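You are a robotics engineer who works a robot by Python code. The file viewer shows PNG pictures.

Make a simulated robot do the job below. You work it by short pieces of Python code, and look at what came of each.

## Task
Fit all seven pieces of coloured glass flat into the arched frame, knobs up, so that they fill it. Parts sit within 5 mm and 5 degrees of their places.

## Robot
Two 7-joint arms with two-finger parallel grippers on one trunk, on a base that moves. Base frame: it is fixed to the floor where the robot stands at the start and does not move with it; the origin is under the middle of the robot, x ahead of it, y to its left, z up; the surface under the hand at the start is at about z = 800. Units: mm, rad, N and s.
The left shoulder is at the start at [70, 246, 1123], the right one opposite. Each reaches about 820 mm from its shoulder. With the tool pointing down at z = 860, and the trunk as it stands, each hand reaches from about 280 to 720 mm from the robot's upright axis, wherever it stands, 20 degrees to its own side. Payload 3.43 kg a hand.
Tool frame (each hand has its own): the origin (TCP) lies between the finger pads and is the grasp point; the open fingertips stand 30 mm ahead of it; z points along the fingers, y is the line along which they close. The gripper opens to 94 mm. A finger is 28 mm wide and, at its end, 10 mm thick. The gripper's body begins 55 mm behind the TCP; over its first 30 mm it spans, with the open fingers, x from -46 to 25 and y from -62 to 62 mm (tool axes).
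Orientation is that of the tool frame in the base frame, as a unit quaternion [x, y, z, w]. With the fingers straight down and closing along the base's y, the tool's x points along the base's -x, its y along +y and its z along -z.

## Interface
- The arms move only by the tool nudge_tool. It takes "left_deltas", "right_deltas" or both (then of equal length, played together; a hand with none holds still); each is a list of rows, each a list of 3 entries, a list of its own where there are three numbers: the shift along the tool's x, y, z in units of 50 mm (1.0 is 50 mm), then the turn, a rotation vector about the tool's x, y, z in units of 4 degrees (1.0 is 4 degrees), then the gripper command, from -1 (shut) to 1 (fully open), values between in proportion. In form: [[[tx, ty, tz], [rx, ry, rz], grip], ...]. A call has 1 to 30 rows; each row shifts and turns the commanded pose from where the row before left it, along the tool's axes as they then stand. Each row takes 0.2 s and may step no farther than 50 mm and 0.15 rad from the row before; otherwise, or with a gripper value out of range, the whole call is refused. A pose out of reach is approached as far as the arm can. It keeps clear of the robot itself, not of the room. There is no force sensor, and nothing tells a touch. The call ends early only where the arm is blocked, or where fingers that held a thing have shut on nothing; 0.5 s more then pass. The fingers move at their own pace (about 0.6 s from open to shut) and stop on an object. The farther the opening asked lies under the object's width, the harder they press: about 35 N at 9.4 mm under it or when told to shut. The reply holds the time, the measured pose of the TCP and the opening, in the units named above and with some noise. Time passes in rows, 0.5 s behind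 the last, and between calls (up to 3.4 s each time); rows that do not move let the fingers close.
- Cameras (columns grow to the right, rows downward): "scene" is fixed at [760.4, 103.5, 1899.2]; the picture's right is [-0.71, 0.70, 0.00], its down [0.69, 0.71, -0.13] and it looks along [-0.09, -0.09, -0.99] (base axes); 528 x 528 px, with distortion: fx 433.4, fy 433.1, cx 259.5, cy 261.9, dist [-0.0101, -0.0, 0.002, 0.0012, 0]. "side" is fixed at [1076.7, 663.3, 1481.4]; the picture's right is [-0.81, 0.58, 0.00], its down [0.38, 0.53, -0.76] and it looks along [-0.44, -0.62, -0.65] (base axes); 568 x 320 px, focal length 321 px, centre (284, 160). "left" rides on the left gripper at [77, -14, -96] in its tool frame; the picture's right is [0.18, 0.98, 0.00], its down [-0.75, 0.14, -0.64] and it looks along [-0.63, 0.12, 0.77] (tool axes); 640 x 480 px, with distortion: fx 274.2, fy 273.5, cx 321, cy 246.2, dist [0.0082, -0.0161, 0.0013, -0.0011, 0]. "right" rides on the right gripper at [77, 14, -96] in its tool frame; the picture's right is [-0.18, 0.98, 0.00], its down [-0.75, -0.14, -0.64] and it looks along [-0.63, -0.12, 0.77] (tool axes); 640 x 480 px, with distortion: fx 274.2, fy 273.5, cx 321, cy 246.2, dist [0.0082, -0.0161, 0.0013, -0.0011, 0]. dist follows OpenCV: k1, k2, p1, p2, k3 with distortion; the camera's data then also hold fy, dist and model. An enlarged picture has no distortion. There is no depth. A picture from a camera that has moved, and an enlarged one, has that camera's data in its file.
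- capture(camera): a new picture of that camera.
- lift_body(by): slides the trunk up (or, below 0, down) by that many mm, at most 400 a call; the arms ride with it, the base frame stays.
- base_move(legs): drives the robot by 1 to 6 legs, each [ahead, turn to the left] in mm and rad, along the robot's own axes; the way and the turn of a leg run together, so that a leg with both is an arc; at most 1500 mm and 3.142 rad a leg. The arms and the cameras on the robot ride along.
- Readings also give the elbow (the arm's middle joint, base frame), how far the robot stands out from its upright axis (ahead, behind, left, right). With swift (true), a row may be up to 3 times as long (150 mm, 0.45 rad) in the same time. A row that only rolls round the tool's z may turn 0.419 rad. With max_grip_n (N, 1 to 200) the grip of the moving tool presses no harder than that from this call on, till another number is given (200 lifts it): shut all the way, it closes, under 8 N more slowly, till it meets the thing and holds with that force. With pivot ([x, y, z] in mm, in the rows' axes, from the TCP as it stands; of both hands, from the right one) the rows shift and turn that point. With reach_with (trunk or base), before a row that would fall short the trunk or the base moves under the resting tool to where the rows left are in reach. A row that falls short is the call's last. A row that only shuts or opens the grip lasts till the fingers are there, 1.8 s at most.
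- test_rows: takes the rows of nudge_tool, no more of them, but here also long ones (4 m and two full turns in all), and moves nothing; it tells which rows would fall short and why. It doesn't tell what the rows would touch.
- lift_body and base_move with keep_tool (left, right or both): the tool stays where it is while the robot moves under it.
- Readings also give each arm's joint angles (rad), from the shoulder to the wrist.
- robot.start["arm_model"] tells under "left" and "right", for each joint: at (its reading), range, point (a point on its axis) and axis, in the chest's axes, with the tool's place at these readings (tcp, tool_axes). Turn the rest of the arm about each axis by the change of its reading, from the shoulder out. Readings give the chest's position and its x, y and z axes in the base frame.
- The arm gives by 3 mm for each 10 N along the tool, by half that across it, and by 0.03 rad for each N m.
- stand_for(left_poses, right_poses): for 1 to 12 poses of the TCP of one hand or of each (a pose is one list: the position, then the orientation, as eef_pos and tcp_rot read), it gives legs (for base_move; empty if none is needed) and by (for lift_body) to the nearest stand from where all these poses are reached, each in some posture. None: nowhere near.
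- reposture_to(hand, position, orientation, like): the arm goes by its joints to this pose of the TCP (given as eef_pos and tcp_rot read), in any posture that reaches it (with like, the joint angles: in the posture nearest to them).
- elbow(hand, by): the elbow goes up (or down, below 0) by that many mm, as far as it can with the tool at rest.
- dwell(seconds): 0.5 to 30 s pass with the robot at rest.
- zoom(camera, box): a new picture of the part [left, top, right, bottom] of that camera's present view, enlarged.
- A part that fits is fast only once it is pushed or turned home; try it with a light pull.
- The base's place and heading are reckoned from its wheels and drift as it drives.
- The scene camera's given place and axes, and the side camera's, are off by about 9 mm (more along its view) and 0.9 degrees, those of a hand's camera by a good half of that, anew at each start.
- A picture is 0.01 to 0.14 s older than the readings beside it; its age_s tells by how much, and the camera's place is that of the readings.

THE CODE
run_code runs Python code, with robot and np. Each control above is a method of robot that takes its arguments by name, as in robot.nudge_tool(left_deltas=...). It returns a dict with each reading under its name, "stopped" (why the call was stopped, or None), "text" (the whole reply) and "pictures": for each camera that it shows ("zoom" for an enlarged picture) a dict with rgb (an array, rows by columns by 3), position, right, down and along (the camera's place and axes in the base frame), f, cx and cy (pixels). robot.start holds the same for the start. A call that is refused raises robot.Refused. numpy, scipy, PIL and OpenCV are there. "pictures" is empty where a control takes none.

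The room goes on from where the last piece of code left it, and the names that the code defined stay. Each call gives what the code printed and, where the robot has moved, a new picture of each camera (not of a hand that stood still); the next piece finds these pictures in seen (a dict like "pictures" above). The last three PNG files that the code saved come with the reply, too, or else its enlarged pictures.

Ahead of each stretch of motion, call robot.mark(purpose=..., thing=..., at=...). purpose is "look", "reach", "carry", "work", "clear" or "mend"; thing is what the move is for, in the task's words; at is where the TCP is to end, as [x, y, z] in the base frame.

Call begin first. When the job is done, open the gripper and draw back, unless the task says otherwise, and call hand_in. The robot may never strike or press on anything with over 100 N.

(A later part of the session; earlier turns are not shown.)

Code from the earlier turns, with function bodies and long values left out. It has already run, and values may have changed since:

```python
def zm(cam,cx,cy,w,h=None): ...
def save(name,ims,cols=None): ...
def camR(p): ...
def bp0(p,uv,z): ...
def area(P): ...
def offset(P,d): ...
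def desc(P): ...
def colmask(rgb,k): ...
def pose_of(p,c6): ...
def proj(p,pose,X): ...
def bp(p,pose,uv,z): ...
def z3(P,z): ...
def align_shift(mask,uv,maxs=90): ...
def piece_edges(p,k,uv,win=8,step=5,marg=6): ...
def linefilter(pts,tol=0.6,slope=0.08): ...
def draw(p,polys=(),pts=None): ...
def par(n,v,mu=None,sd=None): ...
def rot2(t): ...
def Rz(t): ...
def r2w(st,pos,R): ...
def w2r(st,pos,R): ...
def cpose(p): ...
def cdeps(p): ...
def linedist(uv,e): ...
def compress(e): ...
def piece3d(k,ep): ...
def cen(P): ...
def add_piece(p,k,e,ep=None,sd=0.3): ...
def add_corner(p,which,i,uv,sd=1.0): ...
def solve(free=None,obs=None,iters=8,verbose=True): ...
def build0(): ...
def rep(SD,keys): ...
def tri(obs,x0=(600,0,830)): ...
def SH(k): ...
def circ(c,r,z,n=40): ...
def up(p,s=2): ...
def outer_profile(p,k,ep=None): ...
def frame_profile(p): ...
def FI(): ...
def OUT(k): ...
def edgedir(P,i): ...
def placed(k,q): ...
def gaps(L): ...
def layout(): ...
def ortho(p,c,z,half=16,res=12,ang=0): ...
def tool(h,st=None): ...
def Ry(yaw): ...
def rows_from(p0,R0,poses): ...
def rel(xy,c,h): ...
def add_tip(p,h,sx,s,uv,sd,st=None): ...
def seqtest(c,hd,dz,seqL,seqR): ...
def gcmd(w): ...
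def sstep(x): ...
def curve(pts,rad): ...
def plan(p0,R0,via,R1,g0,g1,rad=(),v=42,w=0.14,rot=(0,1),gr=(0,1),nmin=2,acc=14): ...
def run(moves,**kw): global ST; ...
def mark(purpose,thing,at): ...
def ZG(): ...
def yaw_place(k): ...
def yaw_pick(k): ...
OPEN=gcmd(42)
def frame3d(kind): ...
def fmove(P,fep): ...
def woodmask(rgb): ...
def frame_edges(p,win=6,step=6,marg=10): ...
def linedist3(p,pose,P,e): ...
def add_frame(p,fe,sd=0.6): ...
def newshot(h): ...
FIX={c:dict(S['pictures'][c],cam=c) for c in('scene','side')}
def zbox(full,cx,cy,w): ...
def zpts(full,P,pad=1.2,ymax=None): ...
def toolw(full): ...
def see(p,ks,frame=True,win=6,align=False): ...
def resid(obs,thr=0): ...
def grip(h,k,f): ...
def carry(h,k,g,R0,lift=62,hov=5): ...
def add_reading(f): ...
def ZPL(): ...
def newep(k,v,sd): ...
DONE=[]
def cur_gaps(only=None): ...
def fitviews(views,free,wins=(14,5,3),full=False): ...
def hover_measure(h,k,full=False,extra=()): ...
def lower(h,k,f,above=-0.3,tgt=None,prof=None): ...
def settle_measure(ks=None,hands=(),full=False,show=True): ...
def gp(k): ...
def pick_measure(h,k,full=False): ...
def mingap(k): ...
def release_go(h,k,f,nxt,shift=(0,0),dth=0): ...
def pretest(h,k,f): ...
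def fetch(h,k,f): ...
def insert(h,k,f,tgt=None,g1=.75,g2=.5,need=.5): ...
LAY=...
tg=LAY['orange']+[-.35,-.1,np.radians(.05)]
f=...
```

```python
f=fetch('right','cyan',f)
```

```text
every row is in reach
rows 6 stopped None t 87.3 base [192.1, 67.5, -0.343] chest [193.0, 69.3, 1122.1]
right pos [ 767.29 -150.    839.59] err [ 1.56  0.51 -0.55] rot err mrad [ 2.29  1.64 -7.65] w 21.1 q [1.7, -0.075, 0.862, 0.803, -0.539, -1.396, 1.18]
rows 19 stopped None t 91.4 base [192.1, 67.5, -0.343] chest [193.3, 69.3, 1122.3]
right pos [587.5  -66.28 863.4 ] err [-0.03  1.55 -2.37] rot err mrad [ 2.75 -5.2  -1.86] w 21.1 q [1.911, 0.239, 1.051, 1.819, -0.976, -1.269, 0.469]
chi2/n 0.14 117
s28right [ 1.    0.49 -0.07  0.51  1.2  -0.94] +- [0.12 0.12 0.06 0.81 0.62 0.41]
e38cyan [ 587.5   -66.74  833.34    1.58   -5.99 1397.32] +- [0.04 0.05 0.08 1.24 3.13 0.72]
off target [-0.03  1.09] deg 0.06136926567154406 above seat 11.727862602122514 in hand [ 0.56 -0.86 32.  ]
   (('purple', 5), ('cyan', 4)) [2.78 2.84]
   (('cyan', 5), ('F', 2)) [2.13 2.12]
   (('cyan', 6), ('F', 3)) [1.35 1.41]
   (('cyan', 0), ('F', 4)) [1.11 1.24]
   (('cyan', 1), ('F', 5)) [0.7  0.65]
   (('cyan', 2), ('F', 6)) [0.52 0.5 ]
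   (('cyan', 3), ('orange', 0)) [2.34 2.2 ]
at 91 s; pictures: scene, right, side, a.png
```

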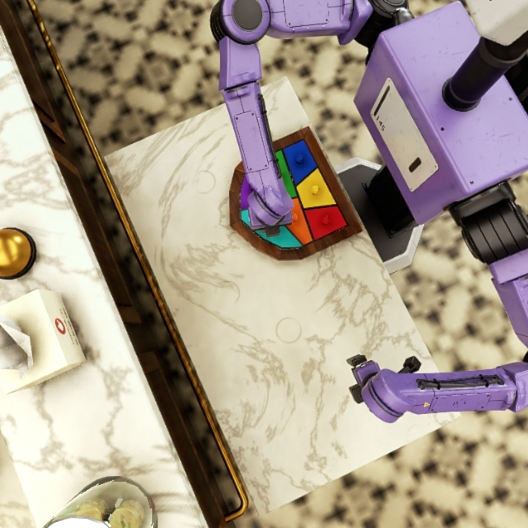

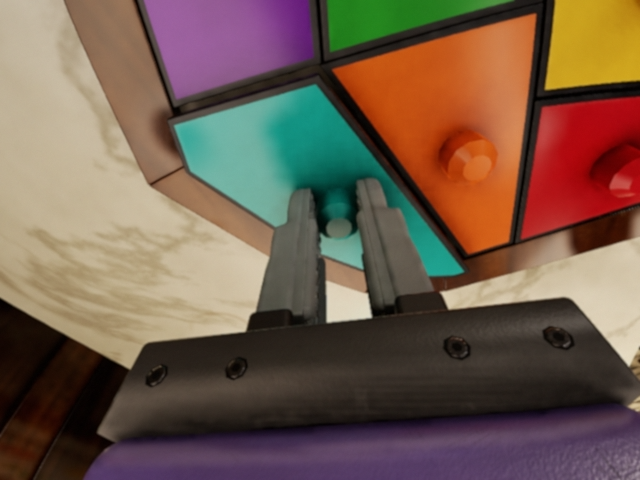

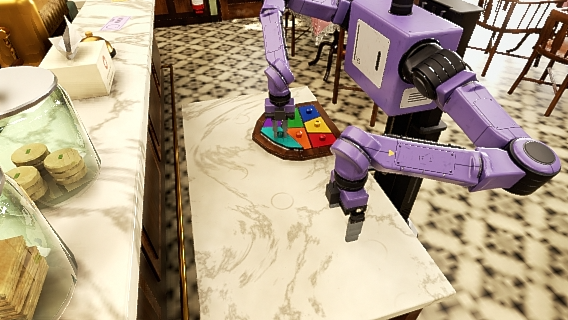

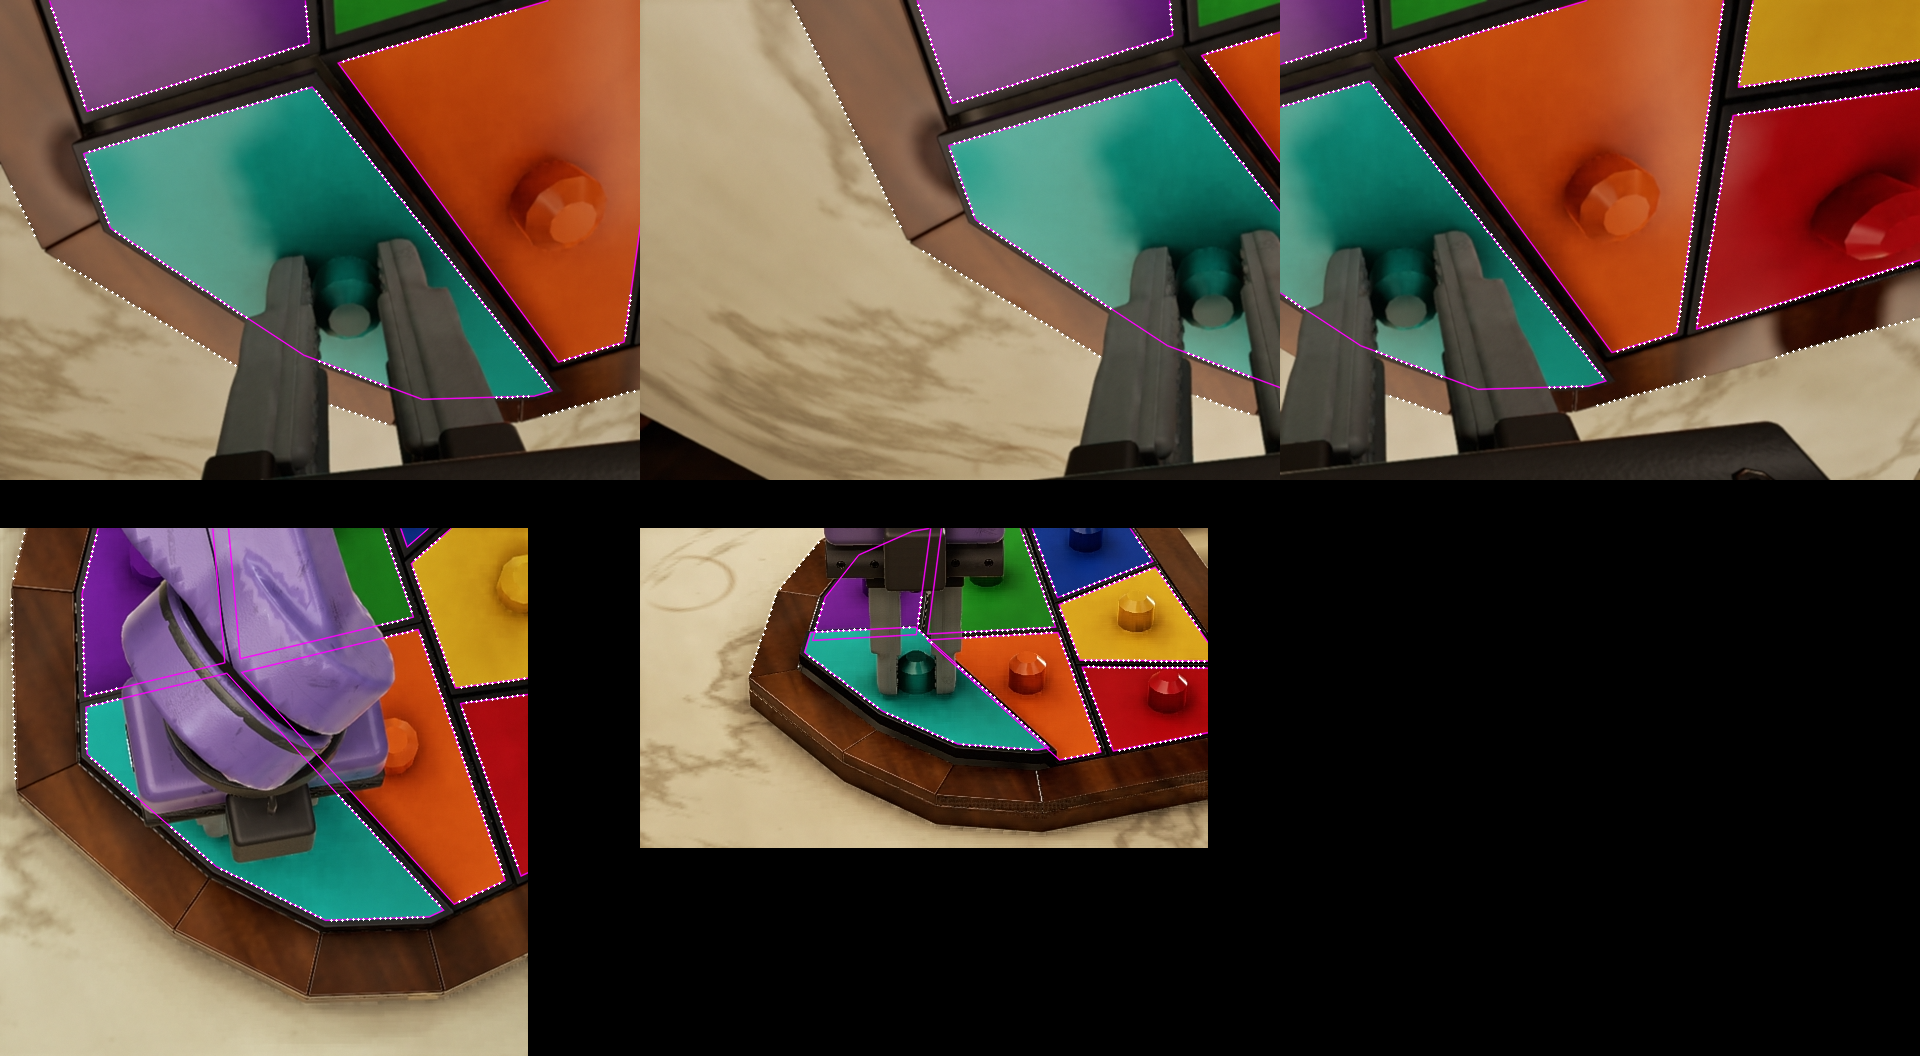

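```python
f=insert('right','cyan',f,LAY['cyan']+[-.3,0,0],g1=.7)
```

```text
move [-0.19 -0.76] -2.427862602122559 -0.04295848597008085
rows 2 stopped None t 92.2 base [192.1, 67.5, -0.343] chest [193.3, 69.3, 1122.3]
right pos [586.4  -67.08 861.4 ] err [-0.33 -0.43 -1.51] rot err mrad [ 0.86 -1.46 -1.1 ] w 21.1 q [1.909, 0.239, 1.047, 1.82, -0.981, -1.264, 0.469]
chi2/n 0.15 117
s29right [-0.46 -0.65  0.38 -0.94 -0.72 -0.17] +- [0.11 0.11 0.06 0.8  0.61 0.4 ]
e39cyan [ 587.14  -67.6   831.19    1.91   -6.3  1396.49] +- [0.04 0.05 0.08 1.24 3.14 0.72]
off target [-0.39  0.24] deg 0.01378566722158675 above seat 9.582350787579003 in hand [ 0.54 -0.86 32.05]
   (('purple', 5), ('cyan', 4)) [1.81 1.92]
   (('cyan', 5), ('F', 2)) [1.86 1.83]
   (('cyan', 6), ('F', 3)) [1.83 1.82]
   (('cyan', 0), ('F', 4)) [1.74 1.82]
   (('cyan', 1), ('F', 5)) [1.56 1.46]
   (('cyan', 2), ('F', 6)) [1.41 1.38]
   (('cyan', 3), ('orange', 0)) [2.1  1.83]
move [ 0.04 -0.12] -9.782350787579048 -0.006892833610799736
rows 4 stopped None t 93.3 base [192.1, 67.5, -0.343] chest [193.1, 69.3, 1122.4]
right pos [586.1  -66.08 853.6 ] err [-0.51  0.8   0.14] rot err mrad [ 0.79 -1.85 -0.93] w 21.1 q [1.895, 0.23, 1.033, 1.812, -0.998, -1.248, 0.468]
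chi2/n 0.13 101
s30right [-0.89 -0.67 -0.49 -2.56  0.41 -0.67] +- [0.12 0.12 0.06 0.84 0.68 0.46]
e40cyan [ 587.09  -67.9   822.63    2.83   -9.28 1396.74] +- [0.04 0.06 0.08 1.27 3.16 0.76]
off target [-0.44 -0.07] deg 0.028576608366274382 above seat 1.0187384104069679 in hand [ 0.52 -0.9  32.22]
   (('purple', 5), ('cyan', 4)) [1.54 1.63]
   (('cyan', 5), ('F', 2)) [1.69 1.66]
   (('cyan', 6), ('F', 3)) [1.89 1.9 ]
   (('cyan', 0), ('F', 4)) [1.88 1.98]
   (('cyan', 1), ('F', 5)) [1.82 1.74]
   (('cyan', 2), ('F', 6)) [1.72 1.7 ]
   (('cyan', 3), ('orange', 0)) [2.03 1.81]
at 93 s; pictures: scene, right, side, a.png
```

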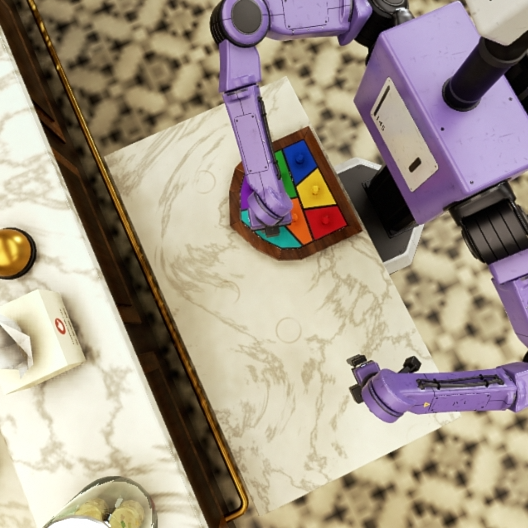

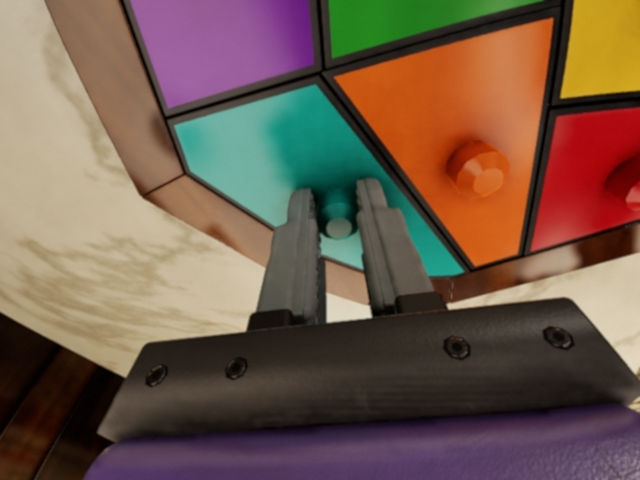

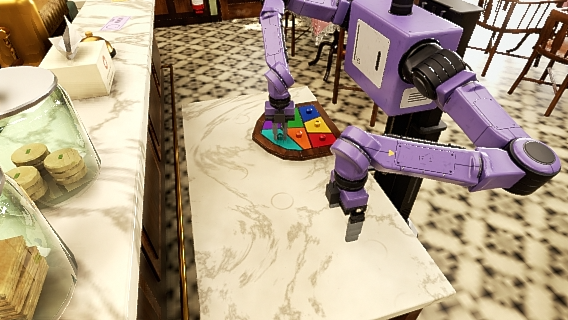

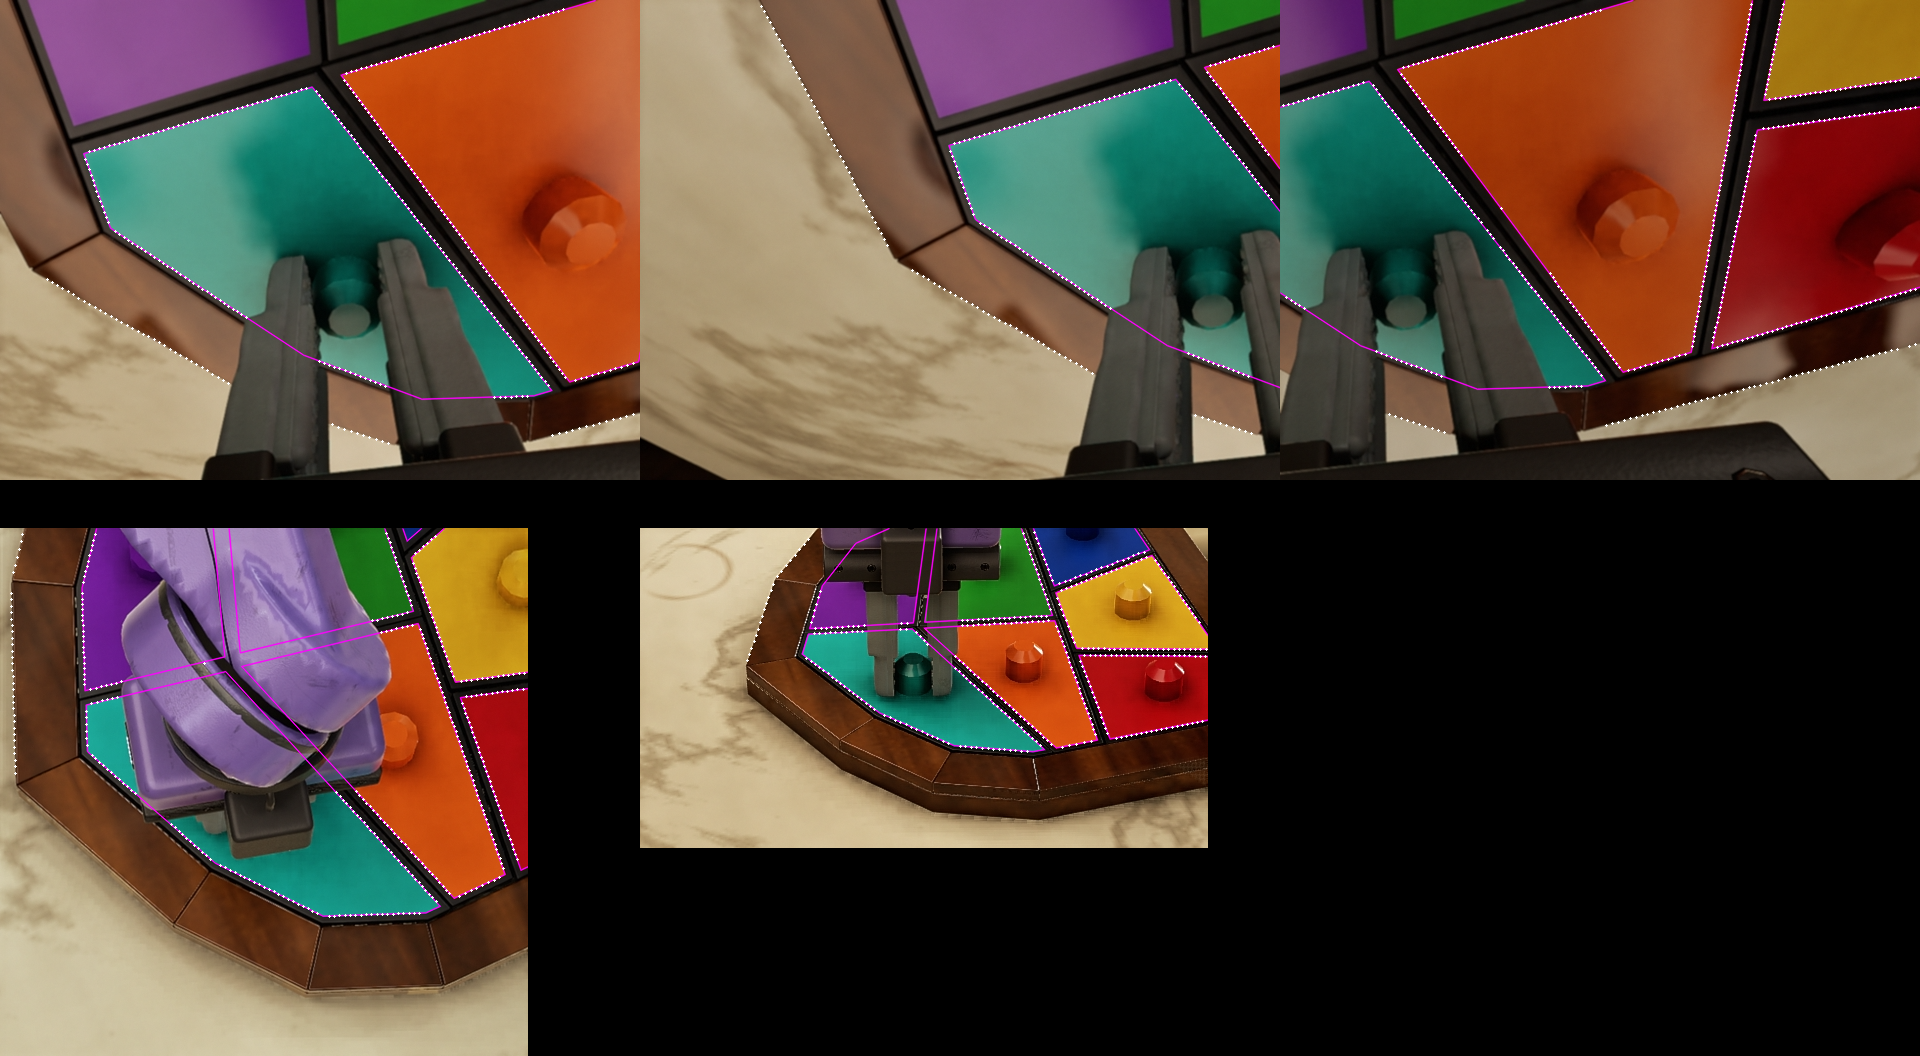

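```python
h='right';p0,R0=toolw(f);p1=p0-[0,0,.9];park=np.array([560,-260,990.])
ps=[(p1,R0,-1),(p1,R0,-1),(p1,R0,OPEN)]+plan(p1,R0,[p1+[0,0,75],park],Ry(np.radians(40)),OPEN,1,rad=[(42,70)],rot=(.2,1),gr=(.3,.9),acc=12)
tx=robot.test_rows(right_deltas=rows_from(p0,R0,ps))['text'];print(tx)
if tx.startswith('every'):
    mark('clear','cyan piece of glass',park);run({h:(p0,R0,ps)});DONE.append('cyan')
    settle_measure(show=False)
    a=zbox(FIX['scene'],295,192,150);b=zbox(FIX['side'],300,128,110)
    save('a.png',[up(a,1.6)]);save('b.png',[up(b,2)])
```

```text
every row is in reach
rows 13 stopped None t 96.5 base [192.1, 67.5, -0.343] chest [193.1, 69.1, 1123.7]
right pos [ 560.2  -259.47  988.62] err [ 0.2   0.53 -1.38] rot err mrad [1.63 7.1  2.22] w 94.0 q [2.244, 0.826, 0.965, 1.974, -0.709, -1.606, 0.408]
chi2/n 0.05 194
blue off [-0.62 -0.04] deg -0.08 dz 0.28 tilt mrad [-0.93  0.84] sd [0.11 0.09 0.2 ]
purple off [ 0.18 -0.03] deg 0.08 dz 0.29 tilt mrad [-0.17 -0.3 ] sd [0.09 0.09 0.21]
green off [ 0.06 -0.17] deg 0.02 dz 0.18 tilt mrad [-0.87 -1.76] sd [0.09 0.08 0.2 ]
yellow off [-0.21 -0.42] deg 0.39 dz 0.15 tilt mrad [-2.53  0.61] sd [0.08 0.07 0.18]
red off [-0.25  0.08] deg 0.26 dz 0.14 tilt mrad [-2.1  -0.66] sd [0.09 0.08 0.18]
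orange off [-0.54 -0.86] deg 0.10 dz 0.16 tilt mrad [-1.53  1.94] sd [0.07 0.07 0.2 ]
cyan off [-0.3  -0.09] deg -0.03 dz 0.21 tilt mrad [-0.93 -0.16] sd [0.06 0.09 0.14]
   (('purple', 1), ('F', 8)) [1.43 1.47]
   (('purple', 2), ('F', 0)) [1.27 1.41]
   (('purple', 3), ('F', 1)) [1.24 1.44]
   (('purple', 4), ('F', 2)) [1.34 1.34]
   (('purple', 5), ('cyan', 4)) [1.54 1.68]
   (('purple', 0), ('green', 0)) [1.86 2.01]
   (('cyan', 5), ('F', 2)) [1.62 1.57]
   (('cyan', 6), ('F', 3)) [1.82 1.75]
   (('cyan', 0), ('F', 4)) [1.76 1.81]
   (('cyan', 1), ('F', 5)) [1.72 1.59]
   (('cyan', 2), ('F', 6)) [1.65 1.61]
   (('cyan', 3), ('orange', 0)) [2.27 1.9 ]
   (('orange', 1), ('F', 6)) [2.45 2.43]
   (('orange', 3), ('green', 1)) [0.92 1.08]
   (('green', 3), ('F', 8)) [1.23 1.32]
   (('blue', 0), ('F', 7)) [0.95 0.82]
   (('red', 1), ('F', 7)) [1.06 1.29]
   (('yellow', 1), ('F', 7)) [0.98 1.75]
   (('blue', 1), ('F', 8)) [1.22 1.15]
   (('blue', 2), ('green', 2)) [2.65 2.49]
   (('blue', 3), ('yellow', 2)) [1.77 1.07]
   (('red', 0), ('F', 6)) [1.23 1.62]
   (('red', 2), ('yellow', 0)) [2.39 2.22]
   (('red', 3), ('orange', 2)) [1.84 2.11]
   (('yellow', 3), ('green', 2)) [1.82 2.  ]
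   (('yellow', 3), ('orange', 2)) [1.85 2.04]
at 97 s; pictures: scene, right, side, a.png, b.png
```

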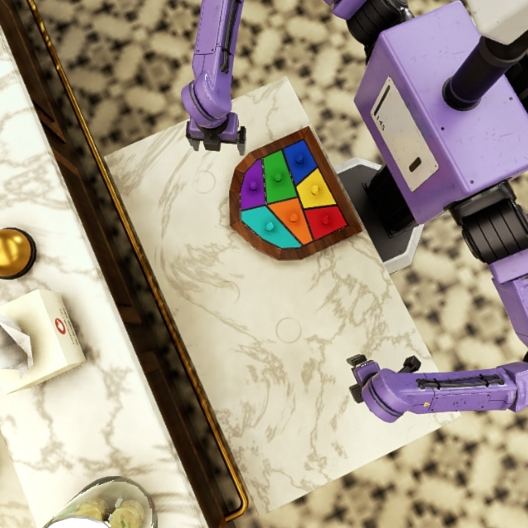

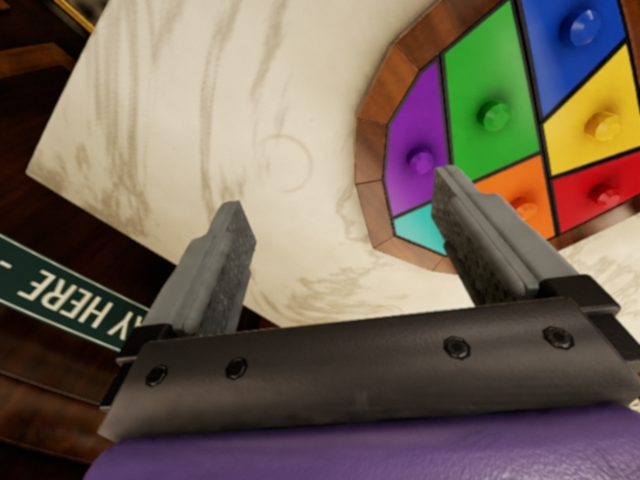

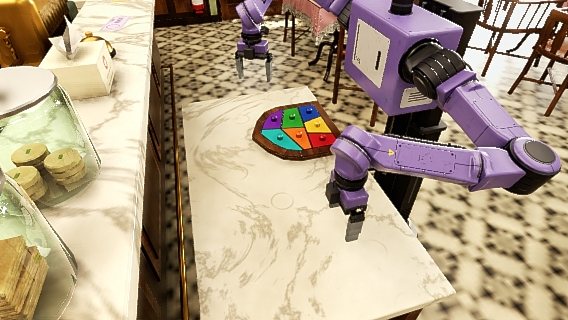

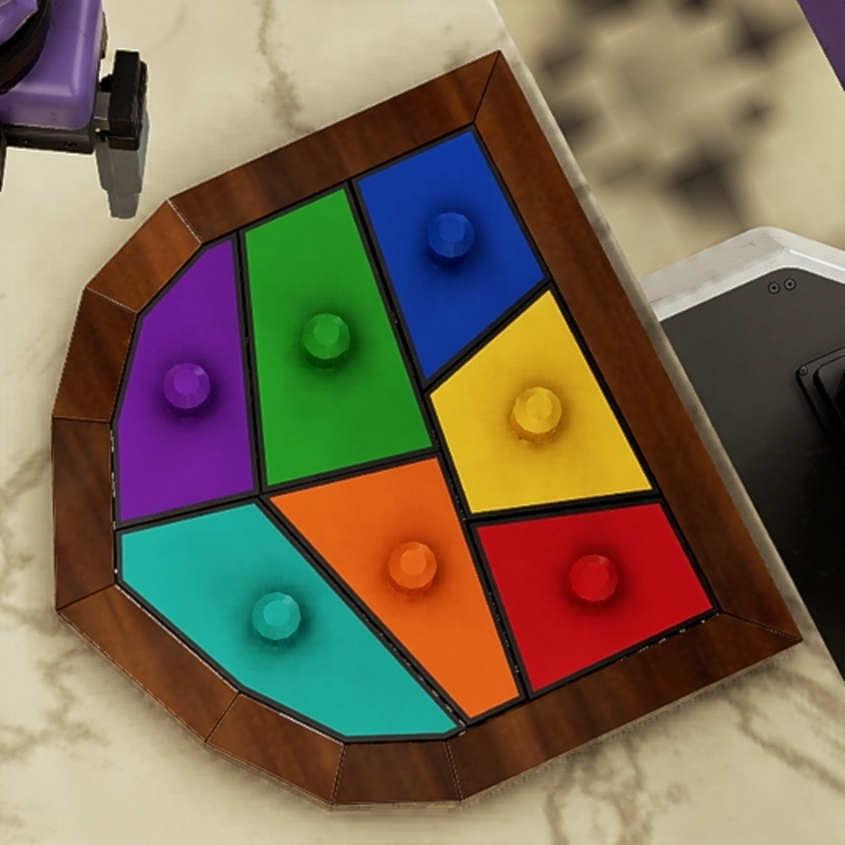

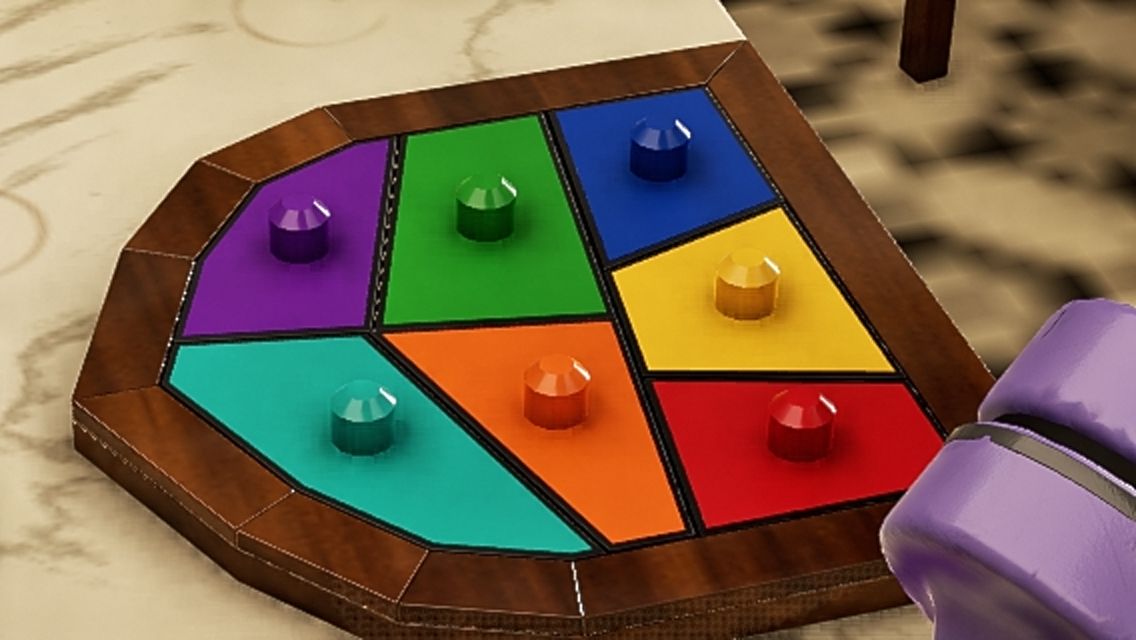

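Request:
hand_in()

```text
Handed in.
```

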